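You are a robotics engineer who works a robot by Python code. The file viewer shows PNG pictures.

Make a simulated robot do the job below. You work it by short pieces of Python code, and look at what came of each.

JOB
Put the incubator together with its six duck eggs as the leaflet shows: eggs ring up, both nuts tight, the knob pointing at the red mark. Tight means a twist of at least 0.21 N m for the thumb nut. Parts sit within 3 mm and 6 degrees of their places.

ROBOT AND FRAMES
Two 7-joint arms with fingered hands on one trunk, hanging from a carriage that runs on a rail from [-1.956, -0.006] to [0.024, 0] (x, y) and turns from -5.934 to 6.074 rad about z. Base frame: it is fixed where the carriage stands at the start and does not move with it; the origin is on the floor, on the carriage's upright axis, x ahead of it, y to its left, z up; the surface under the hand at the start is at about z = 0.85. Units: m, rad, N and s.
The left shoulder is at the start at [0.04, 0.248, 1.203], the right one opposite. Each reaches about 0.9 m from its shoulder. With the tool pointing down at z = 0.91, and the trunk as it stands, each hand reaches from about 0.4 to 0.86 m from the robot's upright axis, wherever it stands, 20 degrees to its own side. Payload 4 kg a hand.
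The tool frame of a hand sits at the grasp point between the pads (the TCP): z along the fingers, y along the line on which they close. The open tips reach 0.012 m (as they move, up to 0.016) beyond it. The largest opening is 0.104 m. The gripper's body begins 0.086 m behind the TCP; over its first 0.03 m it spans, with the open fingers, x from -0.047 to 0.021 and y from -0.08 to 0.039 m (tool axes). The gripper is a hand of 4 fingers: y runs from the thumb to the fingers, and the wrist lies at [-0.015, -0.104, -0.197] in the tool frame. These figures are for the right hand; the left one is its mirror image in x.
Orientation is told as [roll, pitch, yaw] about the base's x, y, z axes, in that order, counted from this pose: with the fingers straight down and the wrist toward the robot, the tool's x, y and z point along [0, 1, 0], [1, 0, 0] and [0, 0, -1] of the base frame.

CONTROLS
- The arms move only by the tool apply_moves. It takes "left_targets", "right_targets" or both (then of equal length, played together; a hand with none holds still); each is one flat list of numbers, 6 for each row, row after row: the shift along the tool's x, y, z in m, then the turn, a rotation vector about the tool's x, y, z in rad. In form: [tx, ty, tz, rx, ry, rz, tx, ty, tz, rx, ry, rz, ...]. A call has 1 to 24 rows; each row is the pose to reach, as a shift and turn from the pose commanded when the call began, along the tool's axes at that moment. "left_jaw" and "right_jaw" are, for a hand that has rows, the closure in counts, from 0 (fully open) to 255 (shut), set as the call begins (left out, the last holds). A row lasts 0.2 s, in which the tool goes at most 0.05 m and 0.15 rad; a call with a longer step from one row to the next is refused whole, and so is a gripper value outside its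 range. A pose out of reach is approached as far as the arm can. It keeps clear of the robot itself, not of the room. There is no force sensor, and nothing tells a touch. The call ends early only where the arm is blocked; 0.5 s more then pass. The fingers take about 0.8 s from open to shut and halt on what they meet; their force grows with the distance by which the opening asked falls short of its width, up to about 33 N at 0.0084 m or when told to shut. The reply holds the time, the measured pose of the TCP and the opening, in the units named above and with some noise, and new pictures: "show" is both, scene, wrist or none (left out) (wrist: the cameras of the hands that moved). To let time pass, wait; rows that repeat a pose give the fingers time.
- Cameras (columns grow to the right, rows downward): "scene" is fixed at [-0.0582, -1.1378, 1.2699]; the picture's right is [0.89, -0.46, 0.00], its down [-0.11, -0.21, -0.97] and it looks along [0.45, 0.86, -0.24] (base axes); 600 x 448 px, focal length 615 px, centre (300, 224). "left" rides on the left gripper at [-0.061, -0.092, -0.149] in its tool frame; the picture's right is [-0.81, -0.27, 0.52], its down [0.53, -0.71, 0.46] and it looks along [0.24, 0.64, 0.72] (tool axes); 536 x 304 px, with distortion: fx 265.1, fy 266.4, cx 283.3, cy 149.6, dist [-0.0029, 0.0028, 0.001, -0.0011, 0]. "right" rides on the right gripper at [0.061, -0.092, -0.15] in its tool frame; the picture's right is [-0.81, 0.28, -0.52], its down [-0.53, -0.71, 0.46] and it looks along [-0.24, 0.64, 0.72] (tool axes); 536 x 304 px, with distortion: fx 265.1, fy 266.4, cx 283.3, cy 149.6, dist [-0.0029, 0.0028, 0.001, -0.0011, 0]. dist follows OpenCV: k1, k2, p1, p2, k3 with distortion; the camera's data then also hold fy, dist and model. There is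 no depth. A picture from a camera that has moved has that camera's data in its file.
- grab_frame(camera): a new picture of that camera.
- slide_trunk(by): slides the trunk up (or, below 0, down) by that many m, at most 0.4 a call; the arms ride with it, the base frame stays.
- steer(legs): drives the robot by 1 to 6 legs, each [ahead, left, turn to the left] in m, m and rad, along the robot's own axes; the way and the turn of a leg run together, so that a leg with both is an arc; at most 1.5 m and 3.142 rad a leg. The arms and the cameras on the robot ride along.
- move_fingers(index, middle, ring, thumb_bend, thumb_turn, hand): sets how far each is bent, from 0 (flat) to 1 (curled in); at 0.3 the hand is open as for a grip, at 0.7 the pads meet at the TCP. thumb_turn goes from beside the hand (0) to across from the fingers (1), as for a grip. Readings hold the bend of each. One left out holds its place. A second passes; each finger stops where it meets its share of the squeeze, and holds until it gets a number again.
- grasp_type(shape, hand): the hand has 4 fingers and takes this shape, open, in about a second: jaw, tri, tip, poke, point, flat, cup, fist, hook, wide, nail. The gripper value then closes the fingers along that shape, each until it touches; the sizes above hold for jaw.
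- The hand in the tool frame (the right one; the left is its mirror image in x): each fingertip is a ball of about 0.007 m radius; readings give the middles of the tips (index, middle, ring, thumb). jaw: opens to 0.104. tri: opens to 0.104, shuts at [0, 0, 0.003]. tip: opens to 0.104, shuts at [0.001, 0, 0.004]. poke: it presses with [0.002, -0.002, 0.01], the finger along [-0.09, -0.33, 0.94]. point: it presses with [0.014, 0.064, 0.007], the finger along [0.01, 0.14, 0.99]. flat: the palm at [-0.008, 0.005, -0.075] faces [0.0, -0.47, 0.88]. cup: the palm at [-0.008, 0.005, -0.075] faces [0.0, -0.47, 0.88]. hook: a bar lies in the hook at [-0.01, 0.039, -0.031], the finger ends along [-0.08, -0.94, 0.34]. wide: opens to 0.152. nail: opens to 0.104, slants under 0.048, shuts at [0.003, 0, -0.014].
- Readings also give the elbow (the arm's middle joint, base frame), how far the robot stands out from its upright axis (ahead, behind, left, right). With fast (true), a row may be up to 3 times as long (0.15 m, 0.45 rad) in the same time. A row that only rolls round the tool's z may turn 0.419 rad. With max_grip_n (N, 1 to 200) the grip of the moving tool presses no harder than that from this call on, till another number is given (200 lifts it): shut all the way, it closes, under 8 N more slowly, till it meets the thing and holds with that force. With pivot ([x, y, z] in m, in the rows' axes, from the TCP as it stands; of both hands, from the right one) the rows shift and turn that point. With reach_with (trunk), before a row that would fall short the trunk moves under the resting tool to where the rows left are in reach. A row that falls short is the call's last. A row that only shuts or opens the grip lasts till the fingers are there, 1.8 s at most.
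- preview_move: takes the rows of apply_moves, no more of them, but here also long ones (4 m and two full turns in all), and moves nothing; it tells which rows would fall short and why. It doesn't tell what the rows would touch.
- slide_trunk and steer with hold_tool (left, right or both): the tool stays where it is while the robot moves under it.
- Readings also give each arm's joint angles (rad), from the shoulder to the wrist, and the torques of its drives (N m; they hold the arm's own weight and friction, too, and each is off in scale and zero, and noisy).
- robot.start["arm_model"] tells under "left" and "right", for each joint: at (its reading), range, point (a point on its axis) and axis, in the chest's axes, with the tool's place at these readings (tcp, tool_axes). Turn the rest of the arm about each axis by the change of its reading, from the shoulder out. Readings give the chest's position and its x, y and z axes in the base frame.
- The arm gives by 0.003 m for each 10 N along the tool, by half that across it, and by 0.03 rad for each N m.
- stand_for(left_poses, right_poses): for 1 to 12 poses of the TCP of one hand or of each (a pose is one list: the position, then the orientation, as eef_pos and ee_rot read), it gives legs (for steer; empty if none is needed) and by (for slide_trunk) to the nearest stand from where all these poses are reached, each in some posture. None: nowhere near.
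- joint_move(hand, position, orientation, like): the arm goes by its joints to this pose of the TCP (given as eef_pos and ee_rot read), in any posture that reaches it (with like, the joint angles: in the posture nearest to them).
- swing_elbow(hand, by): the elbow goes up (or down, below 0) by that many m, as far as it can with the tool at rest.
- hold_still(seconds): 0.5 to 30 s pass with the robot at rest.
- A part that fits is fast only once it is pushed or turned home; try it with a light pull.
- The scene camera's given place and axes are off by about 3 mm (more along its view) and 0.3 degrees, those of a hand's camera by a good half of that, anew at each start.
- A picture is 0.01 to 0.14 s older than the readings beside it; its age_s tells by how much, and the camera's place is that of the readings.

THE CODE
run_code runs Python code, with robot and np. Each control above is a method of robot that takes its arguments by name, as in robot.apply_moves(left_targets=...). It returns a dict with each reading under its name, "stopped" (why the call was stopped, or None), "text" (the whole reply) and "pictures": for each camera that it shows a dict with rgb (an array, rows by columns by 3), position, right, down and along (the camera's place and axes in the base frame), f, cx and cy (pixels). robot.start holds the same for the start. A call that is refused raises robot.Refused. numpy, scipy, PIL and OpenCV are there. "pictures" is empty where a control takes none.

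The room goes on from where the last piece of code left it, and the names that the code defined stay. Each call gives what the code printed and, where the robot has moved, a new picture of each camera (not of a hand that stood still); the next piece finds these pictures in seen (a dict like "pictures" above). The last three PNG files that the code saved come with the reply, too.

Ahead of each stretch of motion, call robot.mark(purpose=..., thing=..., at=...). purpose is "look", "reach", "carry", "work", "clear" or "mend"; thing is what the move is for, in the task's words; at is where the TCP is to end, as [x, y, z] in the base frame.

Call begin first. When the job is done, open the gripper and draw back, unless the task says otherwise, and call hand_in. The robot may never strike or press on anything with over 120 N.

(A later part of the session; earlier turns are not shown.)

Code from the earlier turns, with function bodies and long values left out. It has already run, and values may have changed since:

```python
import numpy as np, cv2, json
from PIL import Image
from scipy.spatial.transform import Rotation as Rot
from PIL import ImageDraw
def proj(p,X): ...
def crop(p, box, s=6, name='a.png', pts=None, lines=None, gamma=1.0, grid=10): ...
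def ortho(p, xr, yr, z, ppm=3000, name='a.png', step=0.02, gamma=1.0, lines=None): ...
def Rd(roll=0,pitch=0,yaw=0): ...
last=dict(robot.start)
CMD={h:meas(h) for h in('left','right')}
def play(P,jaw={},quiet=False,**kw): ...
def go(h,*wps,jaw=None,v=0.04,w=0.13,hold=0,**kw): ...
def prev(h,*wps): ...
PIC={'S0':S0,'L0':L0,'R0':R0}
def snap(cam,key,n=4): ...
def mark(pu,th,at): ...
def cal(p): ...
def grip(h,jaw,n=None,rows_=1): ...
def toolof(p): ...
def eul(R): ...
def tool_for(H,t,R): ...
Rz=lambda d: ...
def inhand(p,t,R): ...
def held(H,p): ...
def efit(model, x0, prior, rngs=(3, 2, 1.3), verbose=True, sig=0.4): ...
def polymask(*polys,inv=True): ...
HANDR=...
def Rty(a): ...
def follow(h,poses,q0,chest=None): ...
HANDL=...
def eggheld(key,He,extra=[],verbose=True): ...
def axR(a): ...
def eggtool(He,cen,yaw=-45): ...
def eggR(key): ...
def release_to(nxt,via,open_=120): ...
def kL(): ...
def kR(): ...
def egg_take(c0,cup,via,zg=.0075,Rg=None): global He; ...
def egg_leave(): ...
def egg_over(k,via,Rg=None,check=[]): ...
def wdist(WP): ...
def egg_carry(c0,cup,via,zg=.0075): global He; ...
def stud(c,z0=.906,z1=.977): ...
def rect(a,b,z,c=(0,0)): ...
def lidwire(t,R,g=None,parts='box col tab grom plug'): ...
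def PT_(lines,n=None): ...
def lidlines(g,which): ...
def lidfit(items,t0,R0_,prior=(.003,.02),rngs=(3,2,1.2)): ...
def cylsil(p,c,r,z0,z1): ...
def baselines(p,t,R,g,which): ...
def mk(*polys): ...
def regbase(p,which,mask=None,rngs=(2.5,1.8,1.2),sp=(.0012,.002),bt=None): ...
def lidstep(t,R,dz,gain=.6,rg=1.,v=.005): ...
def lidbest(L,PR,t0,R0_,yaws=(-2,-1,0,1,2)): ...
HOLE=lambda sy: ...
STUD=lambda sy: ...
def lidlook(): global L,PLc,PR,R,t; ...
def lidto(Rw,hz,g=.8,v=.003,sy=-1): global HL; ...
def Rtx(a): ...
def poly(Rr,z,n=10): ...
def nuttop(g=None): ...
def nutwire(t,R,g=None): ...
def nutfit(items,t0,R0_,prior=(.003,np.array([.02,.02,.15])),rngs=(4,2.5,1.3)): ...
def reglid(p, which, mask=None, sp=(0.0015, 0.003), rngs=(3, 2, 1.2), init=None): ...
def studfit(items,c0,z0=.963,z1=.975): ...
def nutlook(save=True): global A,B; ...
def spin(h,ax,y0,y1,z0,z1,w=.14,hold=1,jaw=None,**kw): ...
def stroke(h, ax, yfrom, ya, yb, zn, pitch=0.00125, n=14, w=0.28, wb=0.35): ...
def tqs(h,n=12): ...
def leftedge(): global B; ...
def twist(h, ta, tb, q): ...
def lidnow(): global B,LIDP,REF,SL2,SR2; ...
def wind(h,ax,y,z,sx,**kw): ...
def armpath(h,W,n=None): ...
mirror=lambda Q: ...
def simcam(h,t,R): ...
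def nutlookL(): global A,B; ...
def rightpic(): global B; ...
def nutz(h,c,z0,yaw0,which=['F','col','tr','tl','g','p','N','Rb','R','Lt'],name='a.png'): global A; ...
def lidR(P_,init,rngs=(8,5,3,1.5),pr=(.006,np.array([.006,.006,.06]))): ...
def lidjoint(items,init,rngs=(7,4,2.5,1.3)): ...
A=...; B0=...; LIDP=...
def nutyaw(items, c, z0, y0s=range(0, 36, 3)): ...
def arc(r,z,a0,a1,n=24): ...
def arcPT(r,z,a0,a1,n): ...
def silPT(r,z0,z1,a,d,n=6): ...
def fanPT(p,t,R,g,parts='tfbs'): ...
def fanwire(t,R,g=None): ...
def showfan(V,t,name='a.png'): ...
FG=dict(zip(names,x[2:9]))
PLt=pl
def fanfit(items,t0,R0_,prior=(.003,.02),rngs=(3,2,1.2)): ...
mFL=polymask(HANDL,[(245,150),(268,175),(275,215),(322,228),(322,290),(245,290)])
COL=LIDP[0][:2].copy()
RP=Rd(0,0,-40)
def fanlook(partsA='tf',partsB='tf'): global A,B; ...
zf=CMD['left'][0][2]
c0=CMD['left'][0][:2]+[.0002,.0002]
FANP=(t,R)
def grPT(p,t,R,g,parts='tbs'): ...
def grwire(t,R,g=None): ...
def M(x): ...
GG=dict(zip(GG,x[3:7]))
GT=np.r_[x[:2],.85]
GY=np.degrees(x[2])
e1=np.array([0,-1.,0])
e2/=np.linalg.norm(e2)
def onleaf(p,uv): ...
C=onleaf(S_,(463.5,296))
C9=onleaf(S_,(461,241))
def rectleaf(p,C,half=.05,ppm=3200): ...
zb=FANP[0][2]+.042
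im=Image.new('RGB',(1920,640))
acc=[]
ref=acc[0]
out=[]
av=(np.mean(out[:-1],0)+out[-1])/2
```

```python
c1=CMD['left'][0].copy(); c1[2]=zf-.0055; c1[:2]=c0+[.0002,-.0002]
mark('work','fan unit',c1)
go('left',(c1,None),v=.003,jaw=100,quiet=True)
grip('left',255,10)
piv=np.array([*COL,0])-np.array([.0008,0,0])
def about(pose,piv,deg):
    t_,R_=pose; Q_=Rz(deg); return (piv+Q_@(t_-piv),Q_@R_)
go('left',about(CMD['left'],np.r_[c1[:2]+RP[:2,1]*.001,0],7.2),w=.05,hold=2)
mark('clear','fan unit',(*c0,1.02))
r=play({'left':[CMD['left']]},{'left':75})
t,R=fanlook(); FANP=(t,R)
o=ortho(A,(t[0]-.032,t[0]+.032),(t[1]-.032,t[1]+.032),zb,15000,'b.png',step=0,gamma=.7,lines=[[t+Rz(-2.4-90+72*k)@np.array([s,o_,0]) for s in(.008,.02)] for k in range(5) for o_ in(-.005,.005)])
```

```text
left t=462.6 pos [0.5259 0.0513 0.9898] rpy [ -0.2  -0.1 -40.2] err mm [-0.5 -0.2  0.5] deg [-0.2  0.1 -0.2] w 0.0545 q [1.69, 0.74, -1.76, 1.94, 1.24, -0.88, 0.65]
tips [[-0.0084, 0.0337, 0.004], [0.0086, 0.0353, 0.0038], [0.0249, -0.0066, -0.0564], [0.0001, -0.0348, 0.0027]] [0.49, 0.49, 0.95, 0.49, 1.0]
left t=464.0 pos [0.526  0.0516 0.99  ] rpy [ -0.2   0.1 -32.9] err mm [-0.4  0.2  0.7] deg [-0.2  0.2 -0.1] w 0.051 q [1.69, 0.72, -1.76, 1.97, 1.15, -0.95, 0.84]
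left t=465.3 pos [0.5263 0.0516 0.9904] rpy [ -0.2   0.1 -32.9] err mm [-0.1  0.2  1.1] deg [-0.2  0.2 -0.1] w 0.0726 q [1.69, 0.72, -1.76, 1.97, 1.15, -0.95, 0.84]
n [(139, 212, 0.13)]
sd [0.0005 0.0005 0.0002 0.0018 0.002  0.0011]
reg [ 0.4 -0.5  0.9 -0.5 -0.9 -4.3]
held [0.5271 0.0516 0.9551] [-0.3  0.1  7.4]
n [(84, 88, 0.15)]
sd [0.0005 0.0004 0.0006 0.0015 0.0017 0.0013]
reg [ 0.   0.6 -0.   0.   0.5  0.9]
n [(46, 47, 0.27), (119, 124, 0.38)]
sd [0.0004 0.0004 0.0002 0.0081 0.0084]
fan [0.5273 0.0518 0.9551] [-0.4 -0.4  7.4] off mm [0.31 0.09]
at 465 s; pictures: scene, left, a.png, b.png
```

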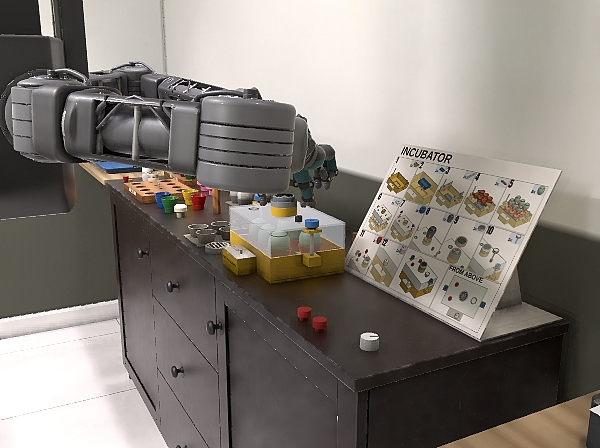

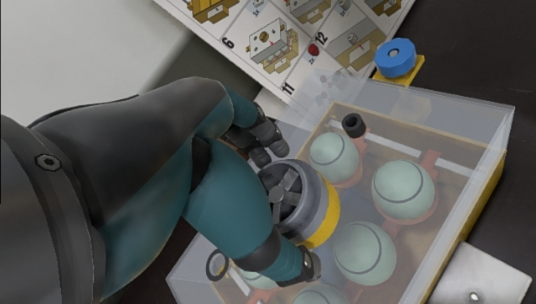

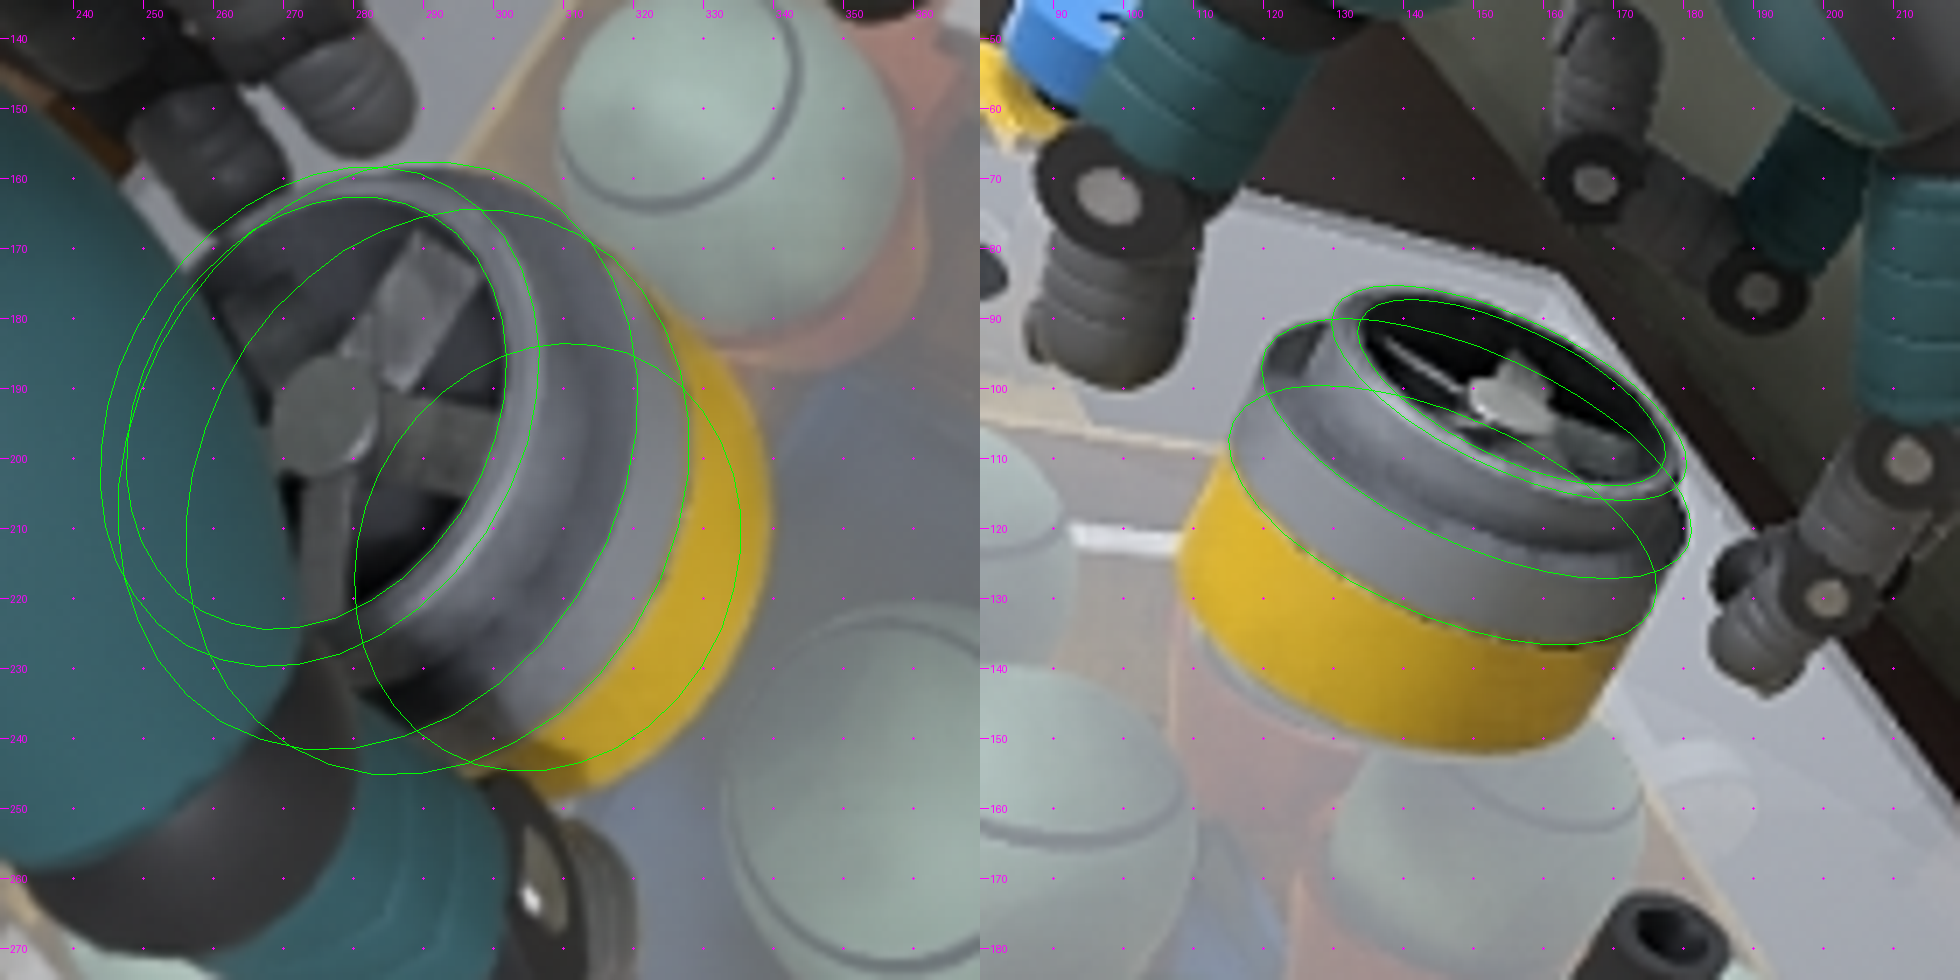

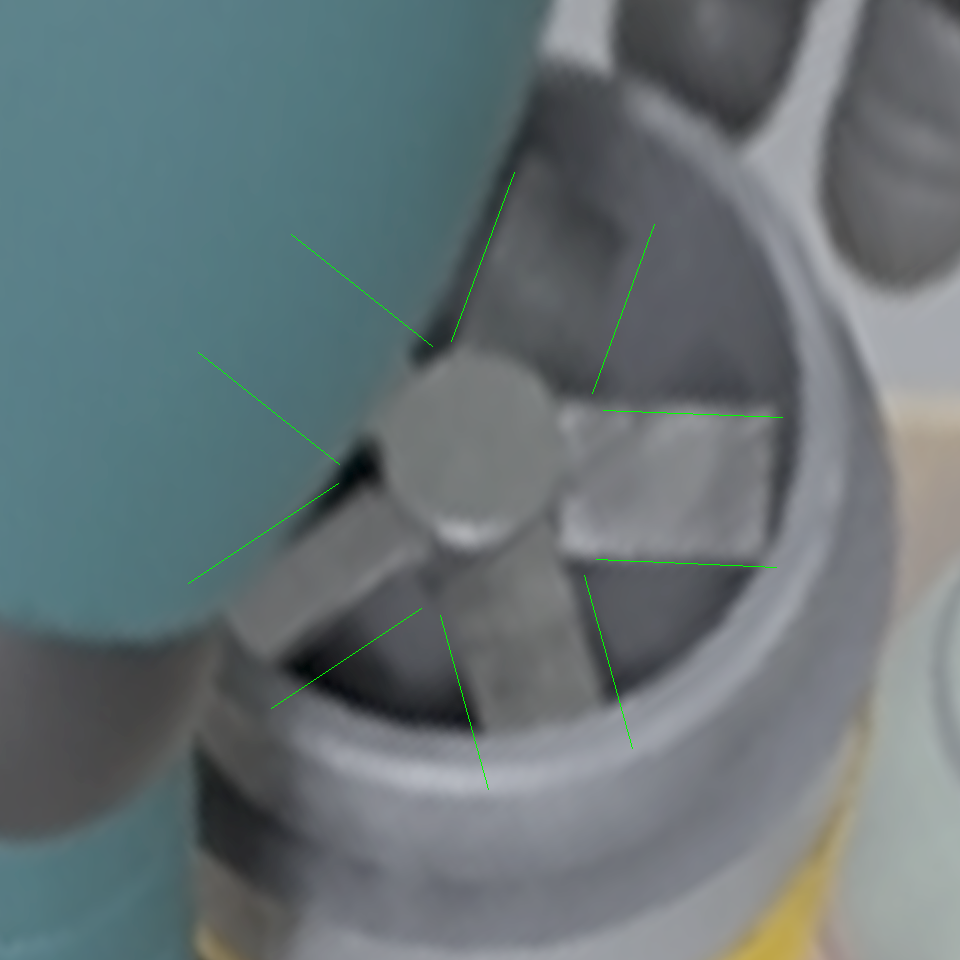

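```python
RG=Rd(0,0,9); c=CMD['left'][0]
W=[((c[0],c[1],1.027),Rd(0,0,-30)),((0.495,0.16,1.03),Rd(0,0,-8)),((0.458,0.222,0.99),Rd(0,0,5)),((0.437,0.217,0.935),RG),((GT[0]+.001,GT[1],0.892),RG)]
for p_,e_,w_,q,e in armpath('left',W)[::2]: print(p_.round(3),e_.round(3),w_.round(3),q.round(2),round(e*1000,1))
r=prev('left',*(W+[((GT[0],GT[1],0.8625),RG)]))
```

```text
[0.526 0.051 1.008] [0.302 0.439 1.242] [0.445 0.119 1.206] [ 1.72  0.72 -1.74  1.97  1.17 -0.99  0.86] 0.0
[0.511 0.104 1.028] [0.272 0.473 1.25 ] [0.418 0.153 1.226] [ 1.77  0.85 -1.74  2.1   1.13 -1.12  1.05] 0.0
[0.488 0.172 1.023] [0.229 0.512 1.243] [0.386 0.197 1.22 ] [ 1.79  1.03 -1.76  2.24  1.05 -1.23  1.23] 0.0
[0.455 0.221 0.982] [0.19  0.538 1.223] [0.349 0.226 1.179] [ 1.73  1.18 -1.83  2.37  0.89 -1.3   1.41] 0.0
[0.431 0.213 0.91 ] [0.204 0.53  1.198] [0.325 0.211 1.107] [ 1.58  1.13 -1.93  2.4   0.65 -1.31  1.62] 0.0
every row is in reach
left fingertips at the last pose, as now bent (base frame): [[0.47, 0.209, 0.859], [0.467, 0.226, 0.859], [0.414, 0.234, 0.919], [0.381, 0.204, 0.86]]
at 465 s; pictures: scene
```

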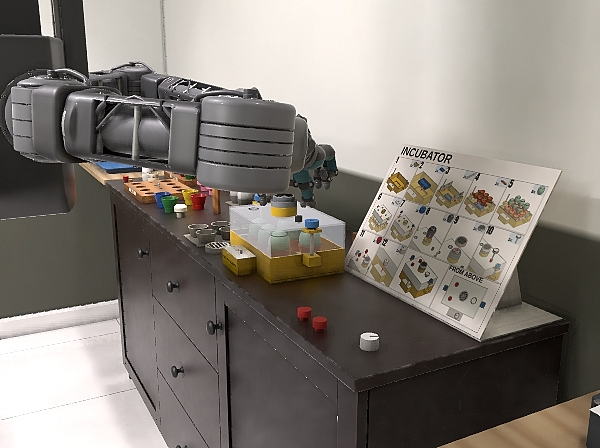

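```python
mark('reach','grille',(GT[0],GT[1],0.8625))
go('left',*W,v=.03,hold=2)
pl=snap('left',kL()); p=cal(pl)
def grfit(items,t0,R0_,prior=(.003,.02,.05),rngs=(3,2,1.2)):
    S=[]
    for p,parts,m in items:
        P_,T_=grPT(p,t0,R0_,GG,parts); k=np.ones(len(P_),bool) if m is None else m(proj(p,P_)); S.append((p,(P_[k]-t0)@R0_,T_[k]@R0_))
    def M(x):
        R=Rot.from_rotvec(x[3:6]).as_matrix()@R0_; return [(p,t0+x[:3]+P_@R.T,T_@R.T) for p,P_,T_ in S]
    x=efit(M,np.zeros(6),np.r_[np.ones(3)*prior[0],np.ones(2)*prior[1],prior[2]],rngs); return t0+x[:3],Rot.from_rotvec(x[3:6]).as_matrix()@R0_
mGL=polymask(HANDL,[(245,150),(268,175),(275,215),(322,232),(328,290),(245,290)])
t,R=grfit([(p,'tb',mGL)],GT,Rz(GY),prior=(np.array([.003,.003,.001]),.002,.01),rngs=(4,2.5,1.5))
t,R=grfit([(p,'tbs',mGL)],t,Rz(GY),prior=(np.array([.003,.003,.001]),.002,.05),rngs=(1.5,1.2))
tt,RT=toolof(p); print(t,eul(R),tt,inhand(p,t,R)[0]*1000)
crop(p,(150,60,450,304),5,'a.png',lines=grwire(t,R)+lidwire(*LIDP,parts='box'),grid=50)
```

```text
left t=468.4 pos [0.4269 0.2102 0.8907] rpy [-0.1 -0.2  8.8] err mm [ 0.5  0.2 -1.3] deg [-0.1 -0.2 -0.2] w 0.0728 q [1.52, 1.11, -1.95, 2.38, 0.57, -1.3, 1.66]
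n [(42, 42, 0.07)]
sd [0.0004 0.0002 0.0007 0.002  0.002  0.01  ]
n [(83, 88, 0.11)]
sd [0.0004 0.0002 0.0007 0.002  0.002  0.01  ]
[0.4259 0.2121 0.8505] [ 0.   0.  85.7] [0.4256 0.2108 0.8902] [ 1.2964  0.4006 39.6759]
at 468 s; pictures: scene, left, a.png
```

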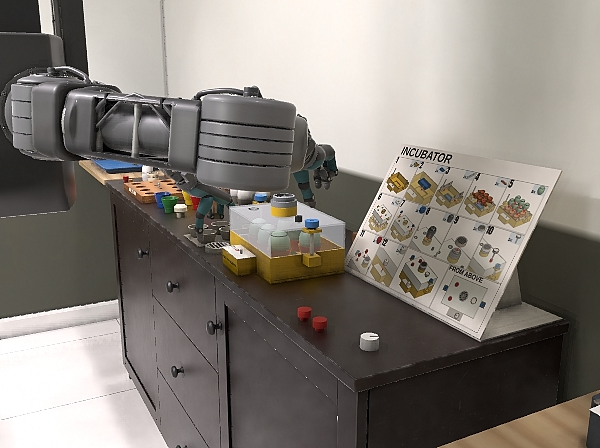

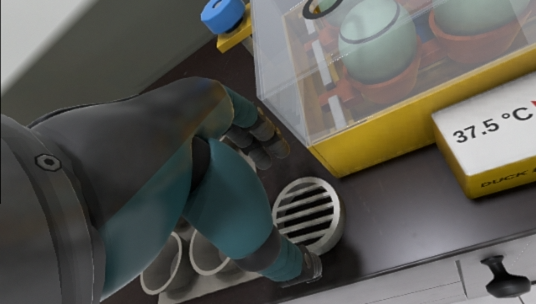

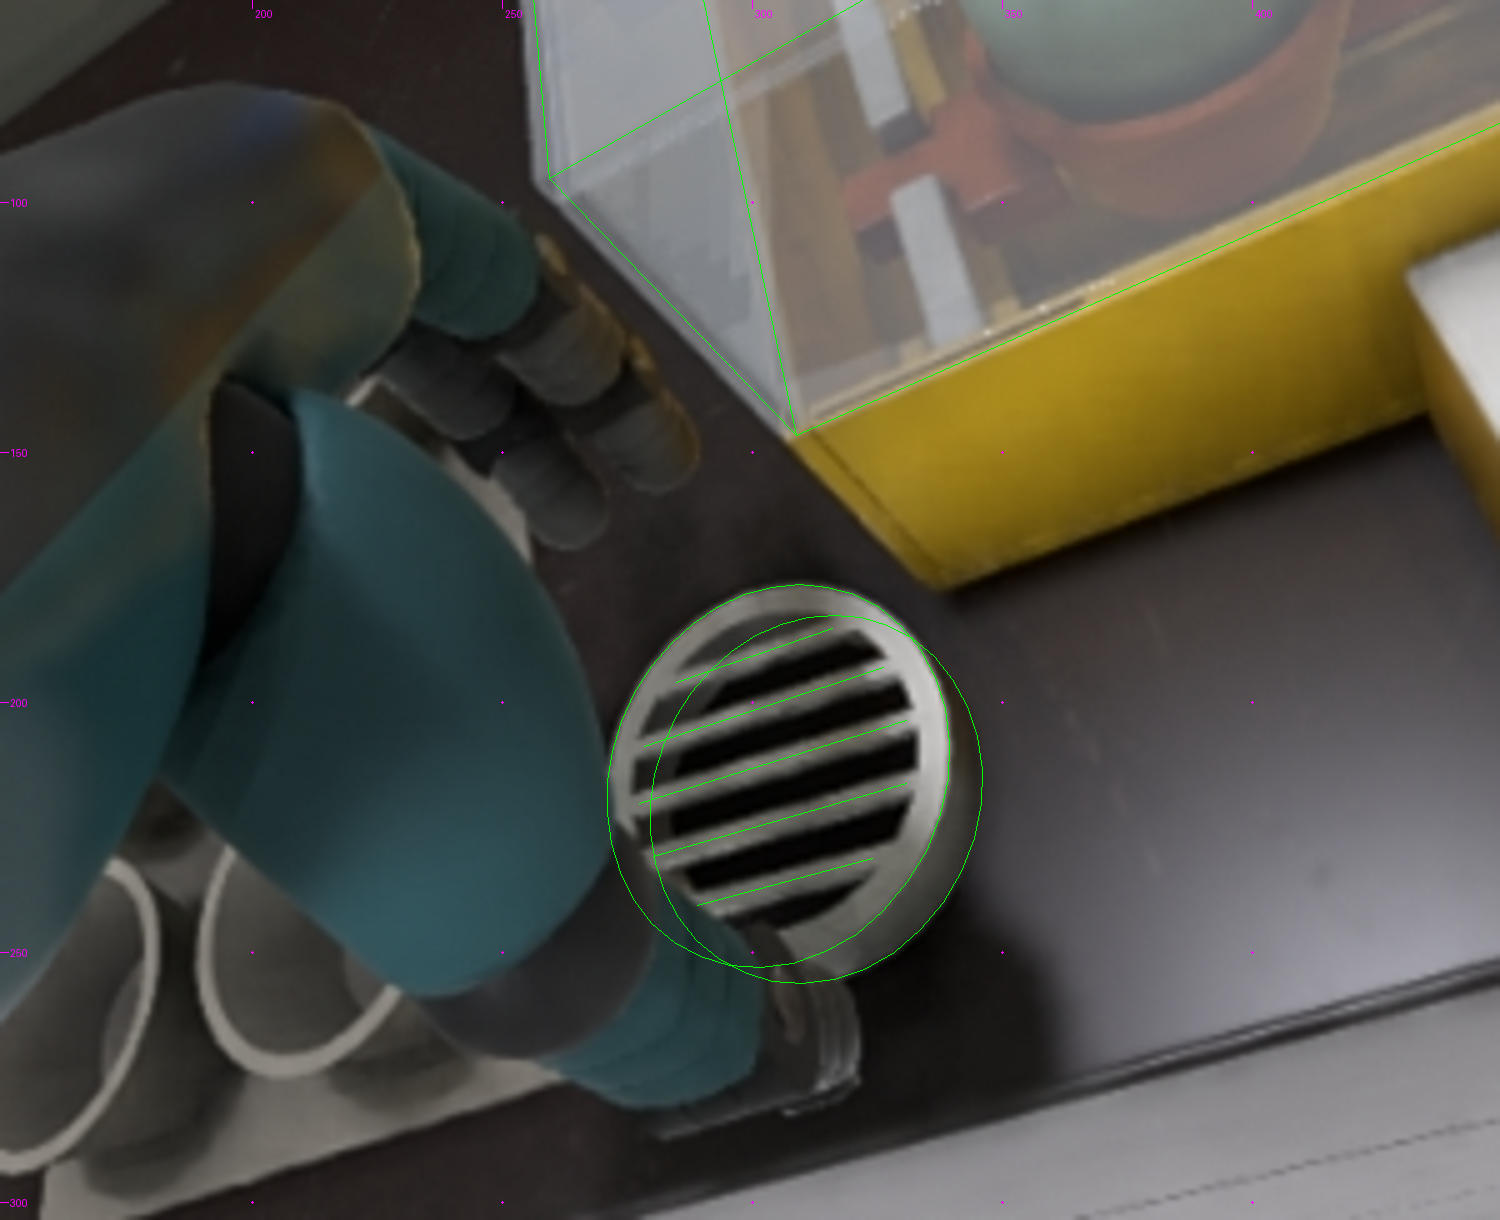

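```python
tg=CMD['left'][0]+RG[:,1]*-.002; tg[2]=.8642
go('left',(tg,RG),v=.012,jaw=88,hold=1)
grip('left',255,14)
pl=snap('left',kL()); p=cal(pl)
t0=t
t,R=grfit([(p,'tb',mFL)],t0,Rz(GY),prior=(np.array([.003,.003,.001]),.005,.01),rngs=(4,2.5,1.5))
t,R=grfit([(p,'tbs',mFL)],t,R,prior=(np.array([.003,.003,.001]),.01,.05),rngs=(1.5,1.2))
HG=inhand(p,t,R); print(t,eul(R),HG[0]*1000)
crop(p,(200,100,400,290),5,'a.png',lines=grwire(t,R))
```

```text
left t=469.6 pos [0.4234 0.2101 0.8654] rpy [-0.1 -0.2  8.8] err mm [-1.   0.5  1.2] deg [-0.1 -0.2 -0.2] w 0.0669 q [1.51, 1.09, -2.01, 2.36, 0.5, -1.27, 1.71]
left t=470.7 pos [0.4234 0.21   0.8655] rpy [-0.1 -0.2  8.8] err mm [-1.   0.4  1.3] deg [-0.1 -0.2 -0.2] w 0.0515 q [1.51, 1.09, -2.01, 2.36, 0.5, -1.27, 1.71]
tips [[-0.0089, 0.0319, 0.0039], [0.0085, 0.0326, 0.0031], [0.0252, -0.0071, -0.0553], [-0.0007, -0.0342, 0.0033]] [0.51, 0.51, 0.96, 0.5, 1.0]
n [(20, 25, 0.16)]
sd [0.0007 0.0003 0.001  0.0049 0.005  0.01  ]
n [(56, 61, 0.14)]
sd [0.0005 0.0003 0.0009 0.0089 0.009  0.0142]
[0.422  0.2114 0.8502] [ 0.1  0.1 85.4] [ 0.9408  0.8821 14.086 ]
at 471 s; pictures: scene, left, a.png
```

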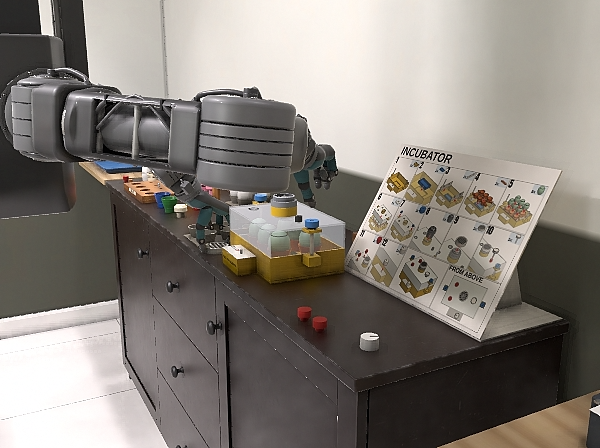

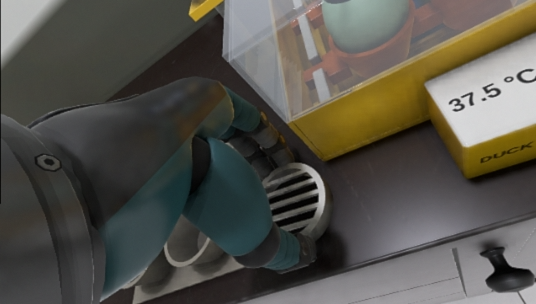

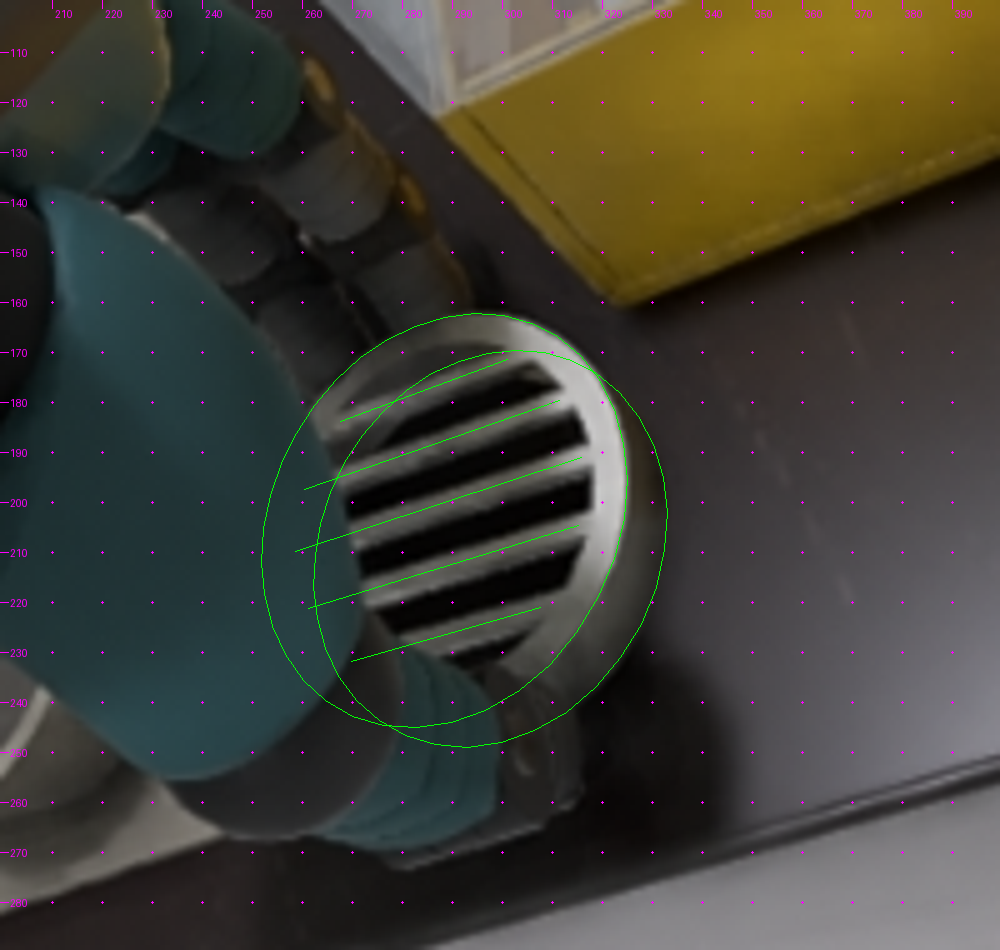

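```python
FC=FANP[0][:2].copy(); ZN=FANP[0][2]+FG['h3']; ZS=FANP[0][2]+FG['h2']; print(FC,ZN,ZS)
RP=Rd(0,0,9+87.6-eul(R)[2])
tp,_=tool_for(HG,(*FC,ZN+.006),RP@HG[1]); tp=tp+[.0005,-.0005,.001]; print(tp)
W=[((0.426,0.213,0.895),RG),((0.438,0.222,0.94),RG),((0.458,0.226,0.997),RG),((0.495,0.165,1.034),RP),((0.524,0.072,1.034),RP),(tp,RP)]
r=prev('left',*W)
mark('carry','grille',(tp[0],tp[1],ZS+.014))
go('left',*W,v=.028,hold=3)
pl=snap('left',kL()); pr=snap('right',kR()); p=cal(pl); t0,R0=held(HG,p)
crop(p,(0,0,536,304),3,'a.png',lines=grwire(t0,R0)+lidwire(*LIDP),grid=50)
B=dict(B0); B['rgb']=pr['rgb']
crop(B,(60,20,230,180),7,'b.png',lines=grwire(t0,R0)+fanwire(*FANP)[:4])
```

```text
[0.5273 0.0518] 1.0031390310201405 0.9935954123243953
[0.5272 0.0502 1.0242]
every row is in reach
left fingertips at the last pose, as now bent (base frame): [[0.56, 0.048, 1.021], [0.557, 0.066, 1.021], [0.515, 0.074, 1.081], [0.494, 0.044, 1.022]]
left t=474.3 pos [0.5266 0.0493 1.0244] rpy [-0.2 -0.1 11.2] err mm [-0.6 -0.9  0.2] deg [-0.2 -0.1  0. ] w 0.0481 q [1.76, 0.52, -1.73, 1.95, 1.05, -1.49, 1.66]
at 474 s; pictures: scene, left, a.png, b.png
```

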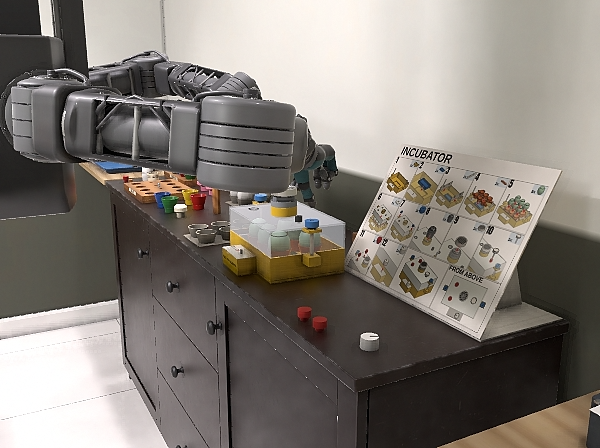

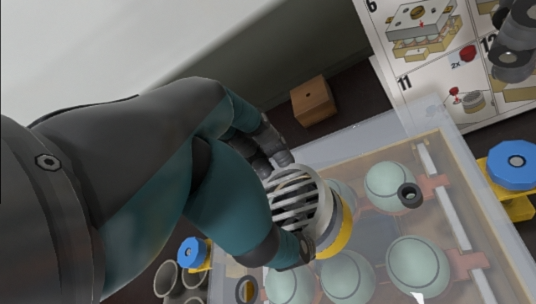

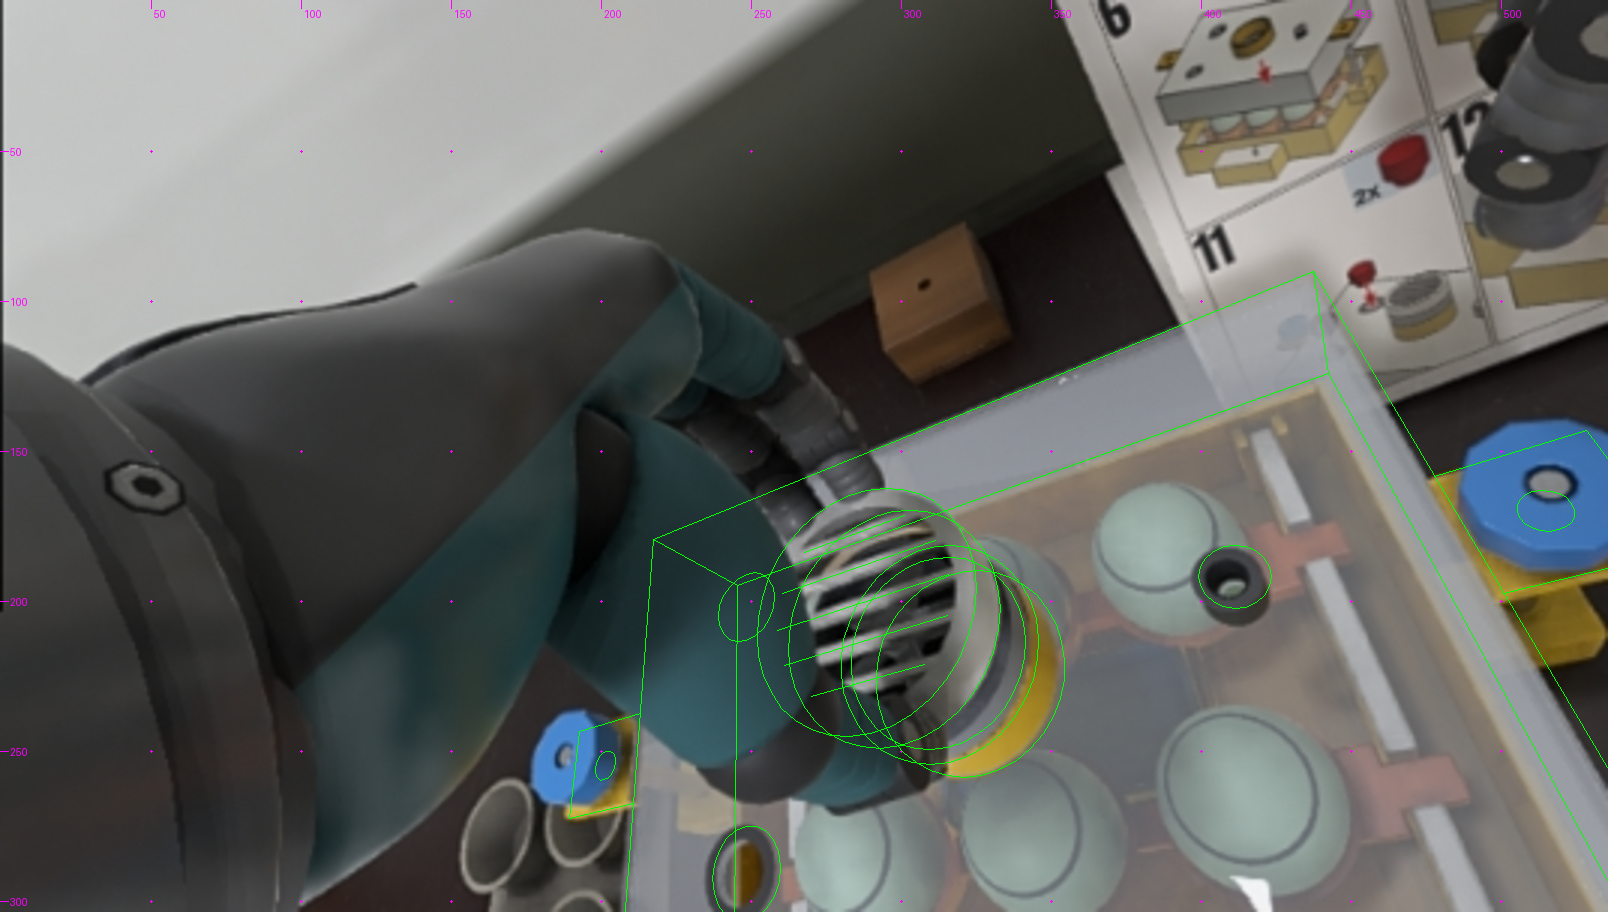

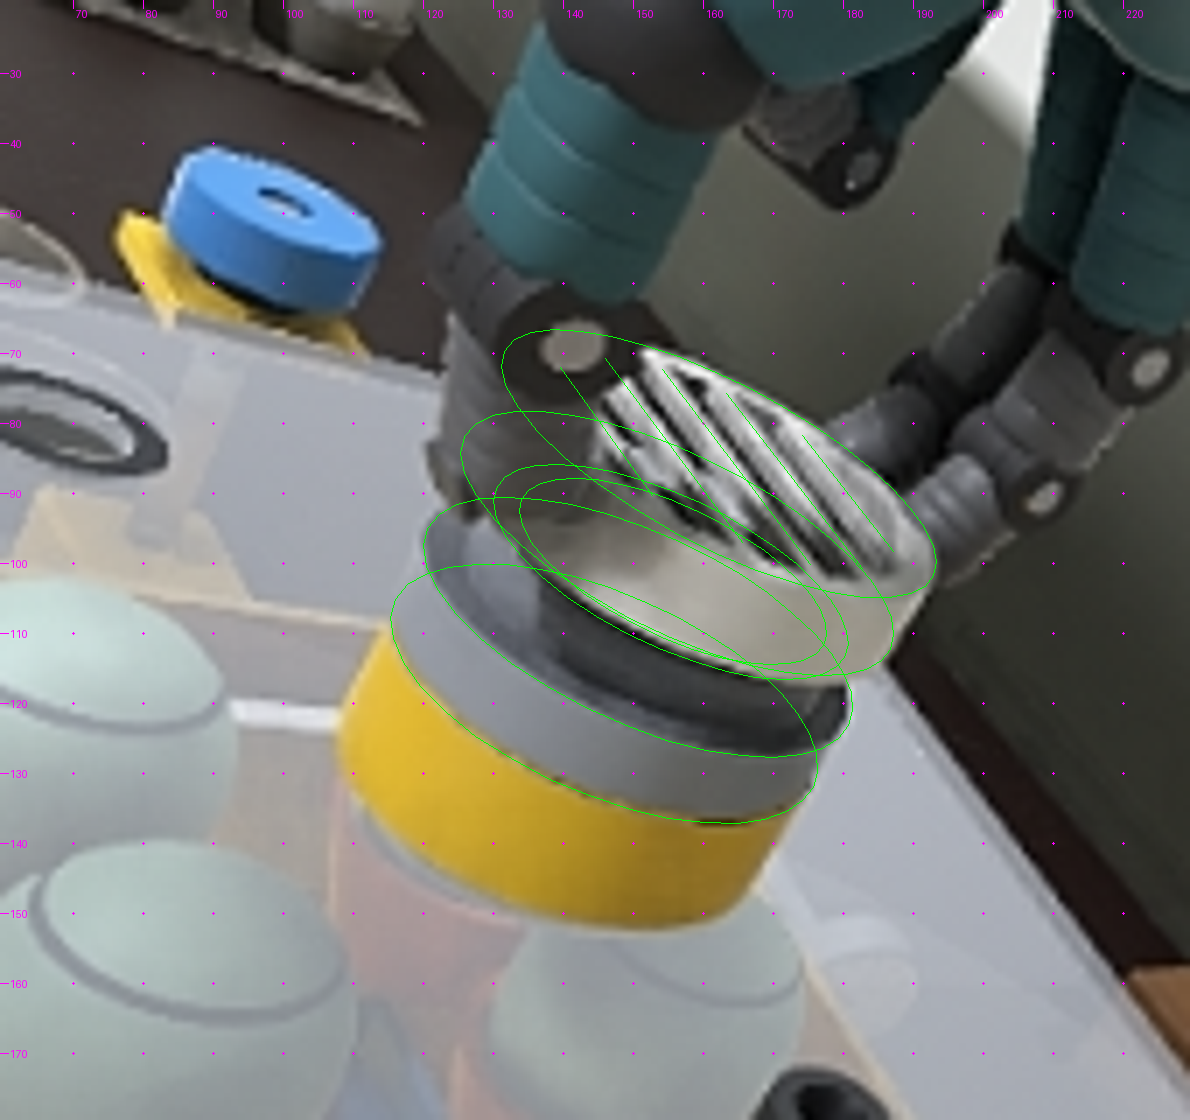

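```python
def grlook(new=True,thumb=[(118,40),(158,60),(150,72),(145,92),(135,100),(118,95)]):
    global A,B,pl,pr
    if new: pl=snap('left',kL()); pr=snap('right',kR())
    A=reglid(pl,['F','p','g','Lt','R','Rb'],polymask(HANDL,[(225,85),(275,115),(302,150),(360,190),(360,265),(240,275)]),rngs=(5,3,2,1.2),sp=(.0015,.003))
    t0,R0=held(HG,A); print('held',t0,eul(R0))
    B=dict(B0); B['rgb']=pr['rgb']; B=reglid(B,['F','g','Lt','R','Rb'],polymask(HANDR,[(190,215),(240,215),(240,262),(190,262)],[(100,0),(230,0),(230,150),(178,158),(100,125)]),init=B,sp=(.001,.002))
    t,R=grfit([(A,'tbs',mFL),(B,'tb',polymask(thumb))],t0,R0,prior=(.003,.03,.03),rngs=(2,1.5,1.2))
    print('grille',t,eul(R),'off mm',((t[:2]-FC)*1000).round(2),'above seat',round((t[2]-ZS)*1000,1))
    im=Image.new('RGB',(1960,980)); im.paste(crop(A,(230,135,370,275),7,None,lines=grwire(t,R)+fanwire(*FANP)[2:4]),(0,0)); im.paste(crop(B,(80,45,220,185),7,None,lines=grwire(t,R)[:2]+fanwire(*FANP)[2:4]),(980,0)); im.save('a.png')
    return t,R
t,R=grlook(False)
```

```text
n [(101, 137, 0.17)]
sd [0.0006 0.0005 0.0003 0.002  0.0021 0.0016]
reg [ 1.2 -0.5 -0.4 -0.9  1.1 -2.6]
held [0.5256 0.0496 1.0082] [ 0.   0.4 87.9]
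n [(84, 88, 0.16)]
sd [0.0005 0.0004 0.0006 0.0015 0.0017 0.0013]
reg [-0.1  0.6 -0.   0.2  0.5  0.9]
n [(55, 63, 0.19), (43, 44, 0.29)]
sd [0.0003 0.0002 0.0003 0.0093 0.0096 0.0139]
grille [0.5251 0.0499 1.0084] [ 0.5 -0.  88.5] off mm [-2.25 -1.9 ] above seat 14.8
at 474 s; pictures: a.png
```

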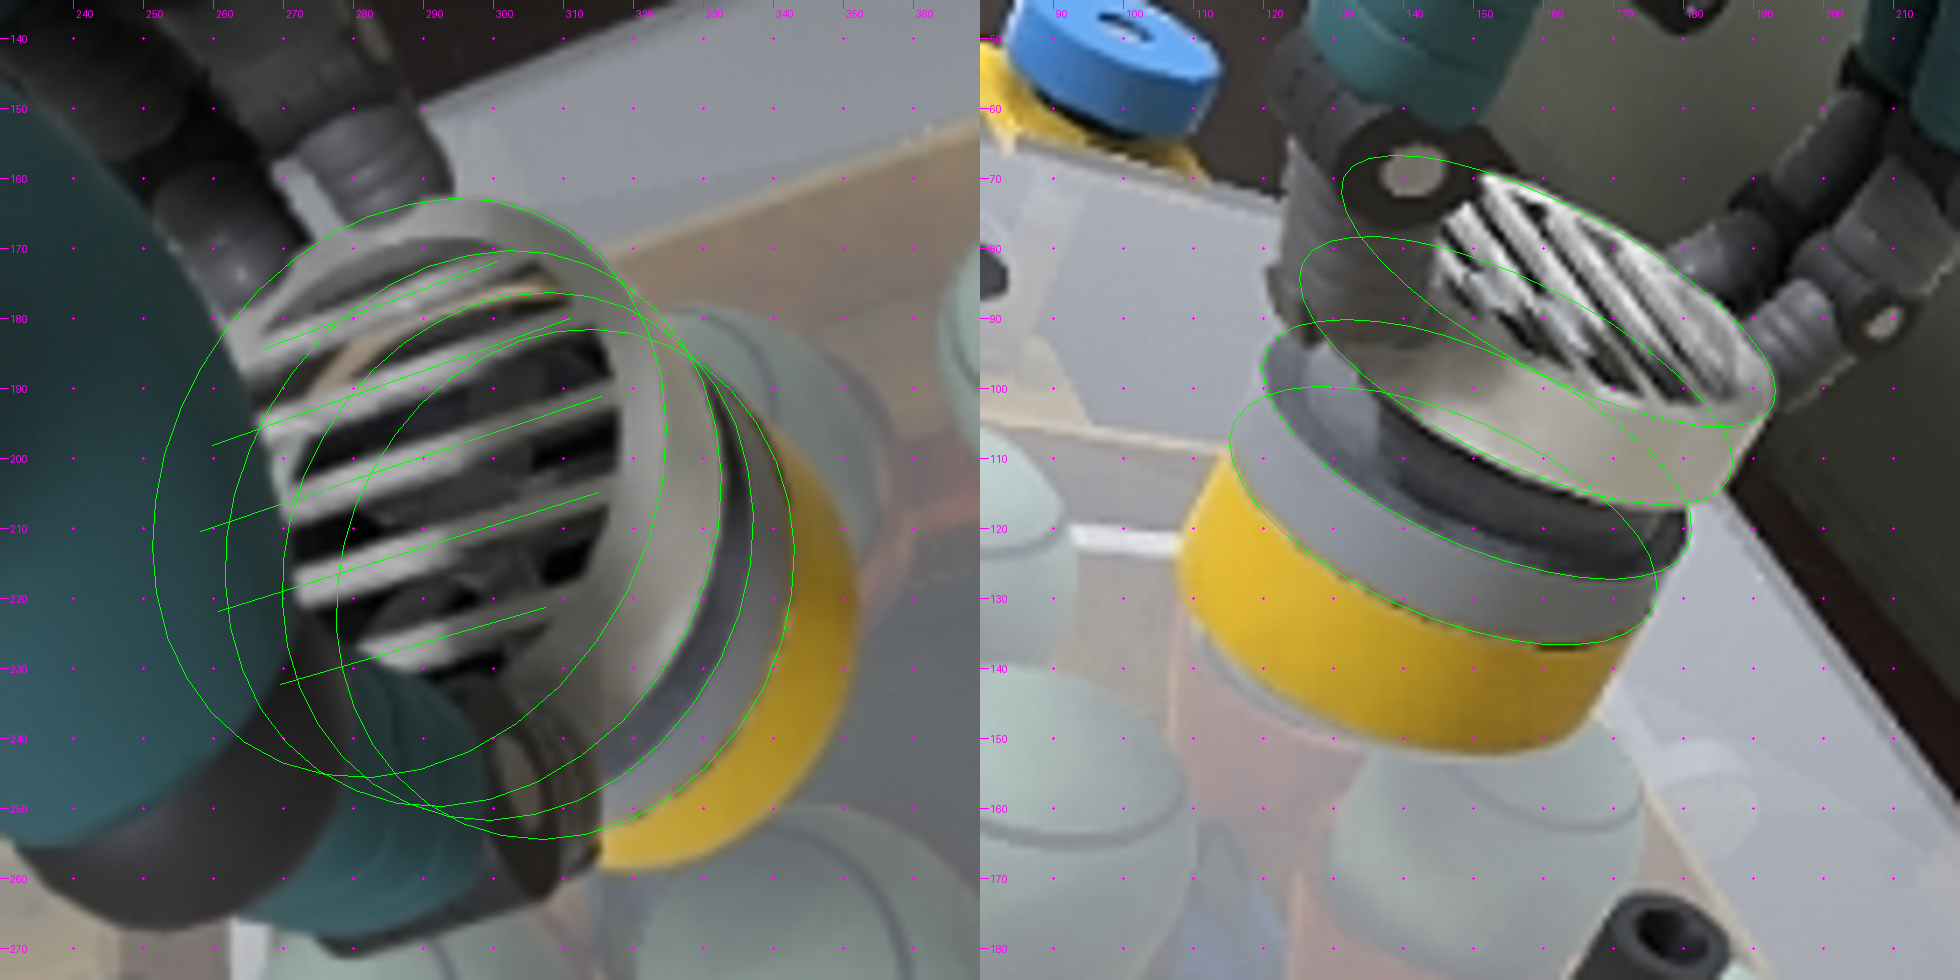

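```python
HG=inhand(A,t,R)
go('left',(CMD['left'][0]+[.0017,.0013,-.0032],Rz(-.6)@CMD['left'][1]),v=.003,hold=3); print(last['left_joint torques'])
t,R=grlook()
```

```text
left t=475.4 pos [0.5291 0.0502 1.02  ] rpy [-0.1 -0.2 10.7] err mm [ 0.2 -1.3 -1. ] deg [-0.  -0.2  0.1] w 0.0481 q [1.76, 0.53, -1.73, 1.94, 1.04, -1.48, 1.65]
[18.22, 0.32, 8.58, 0.36, -0.55, 0.05, -0.15]
n [(102, 137, 0.16)]
sd [0.0005 0.0005 0.0003 0.002  0.002  0.0016]
reg [ 1.8  0.9 -0.3 -1.8  2.3 -2.9]
held [0.5273 0.0517 1.0055] [ 0.6 -0.1 88. ]
n [(84, 88, 0.14)]
sd [0.0005 0.0004 0.0006 0.0015 0.0017 0.0013]
reg [-0.   0.6 -0.1  0.1  0.6  0.9]
n [(59, 62, 0.17), (44, 45, 0.3)]
sd [0.0003 0.0002 0.0003 0.0088 0.0105 0.0138]
grille [0.5274 0.0518 1.0054] [ 0.7 -0.4 88.2] off mm [0.07 0.05] above seat 11.8
at 475 s; pictures: scene, left, a.png
```

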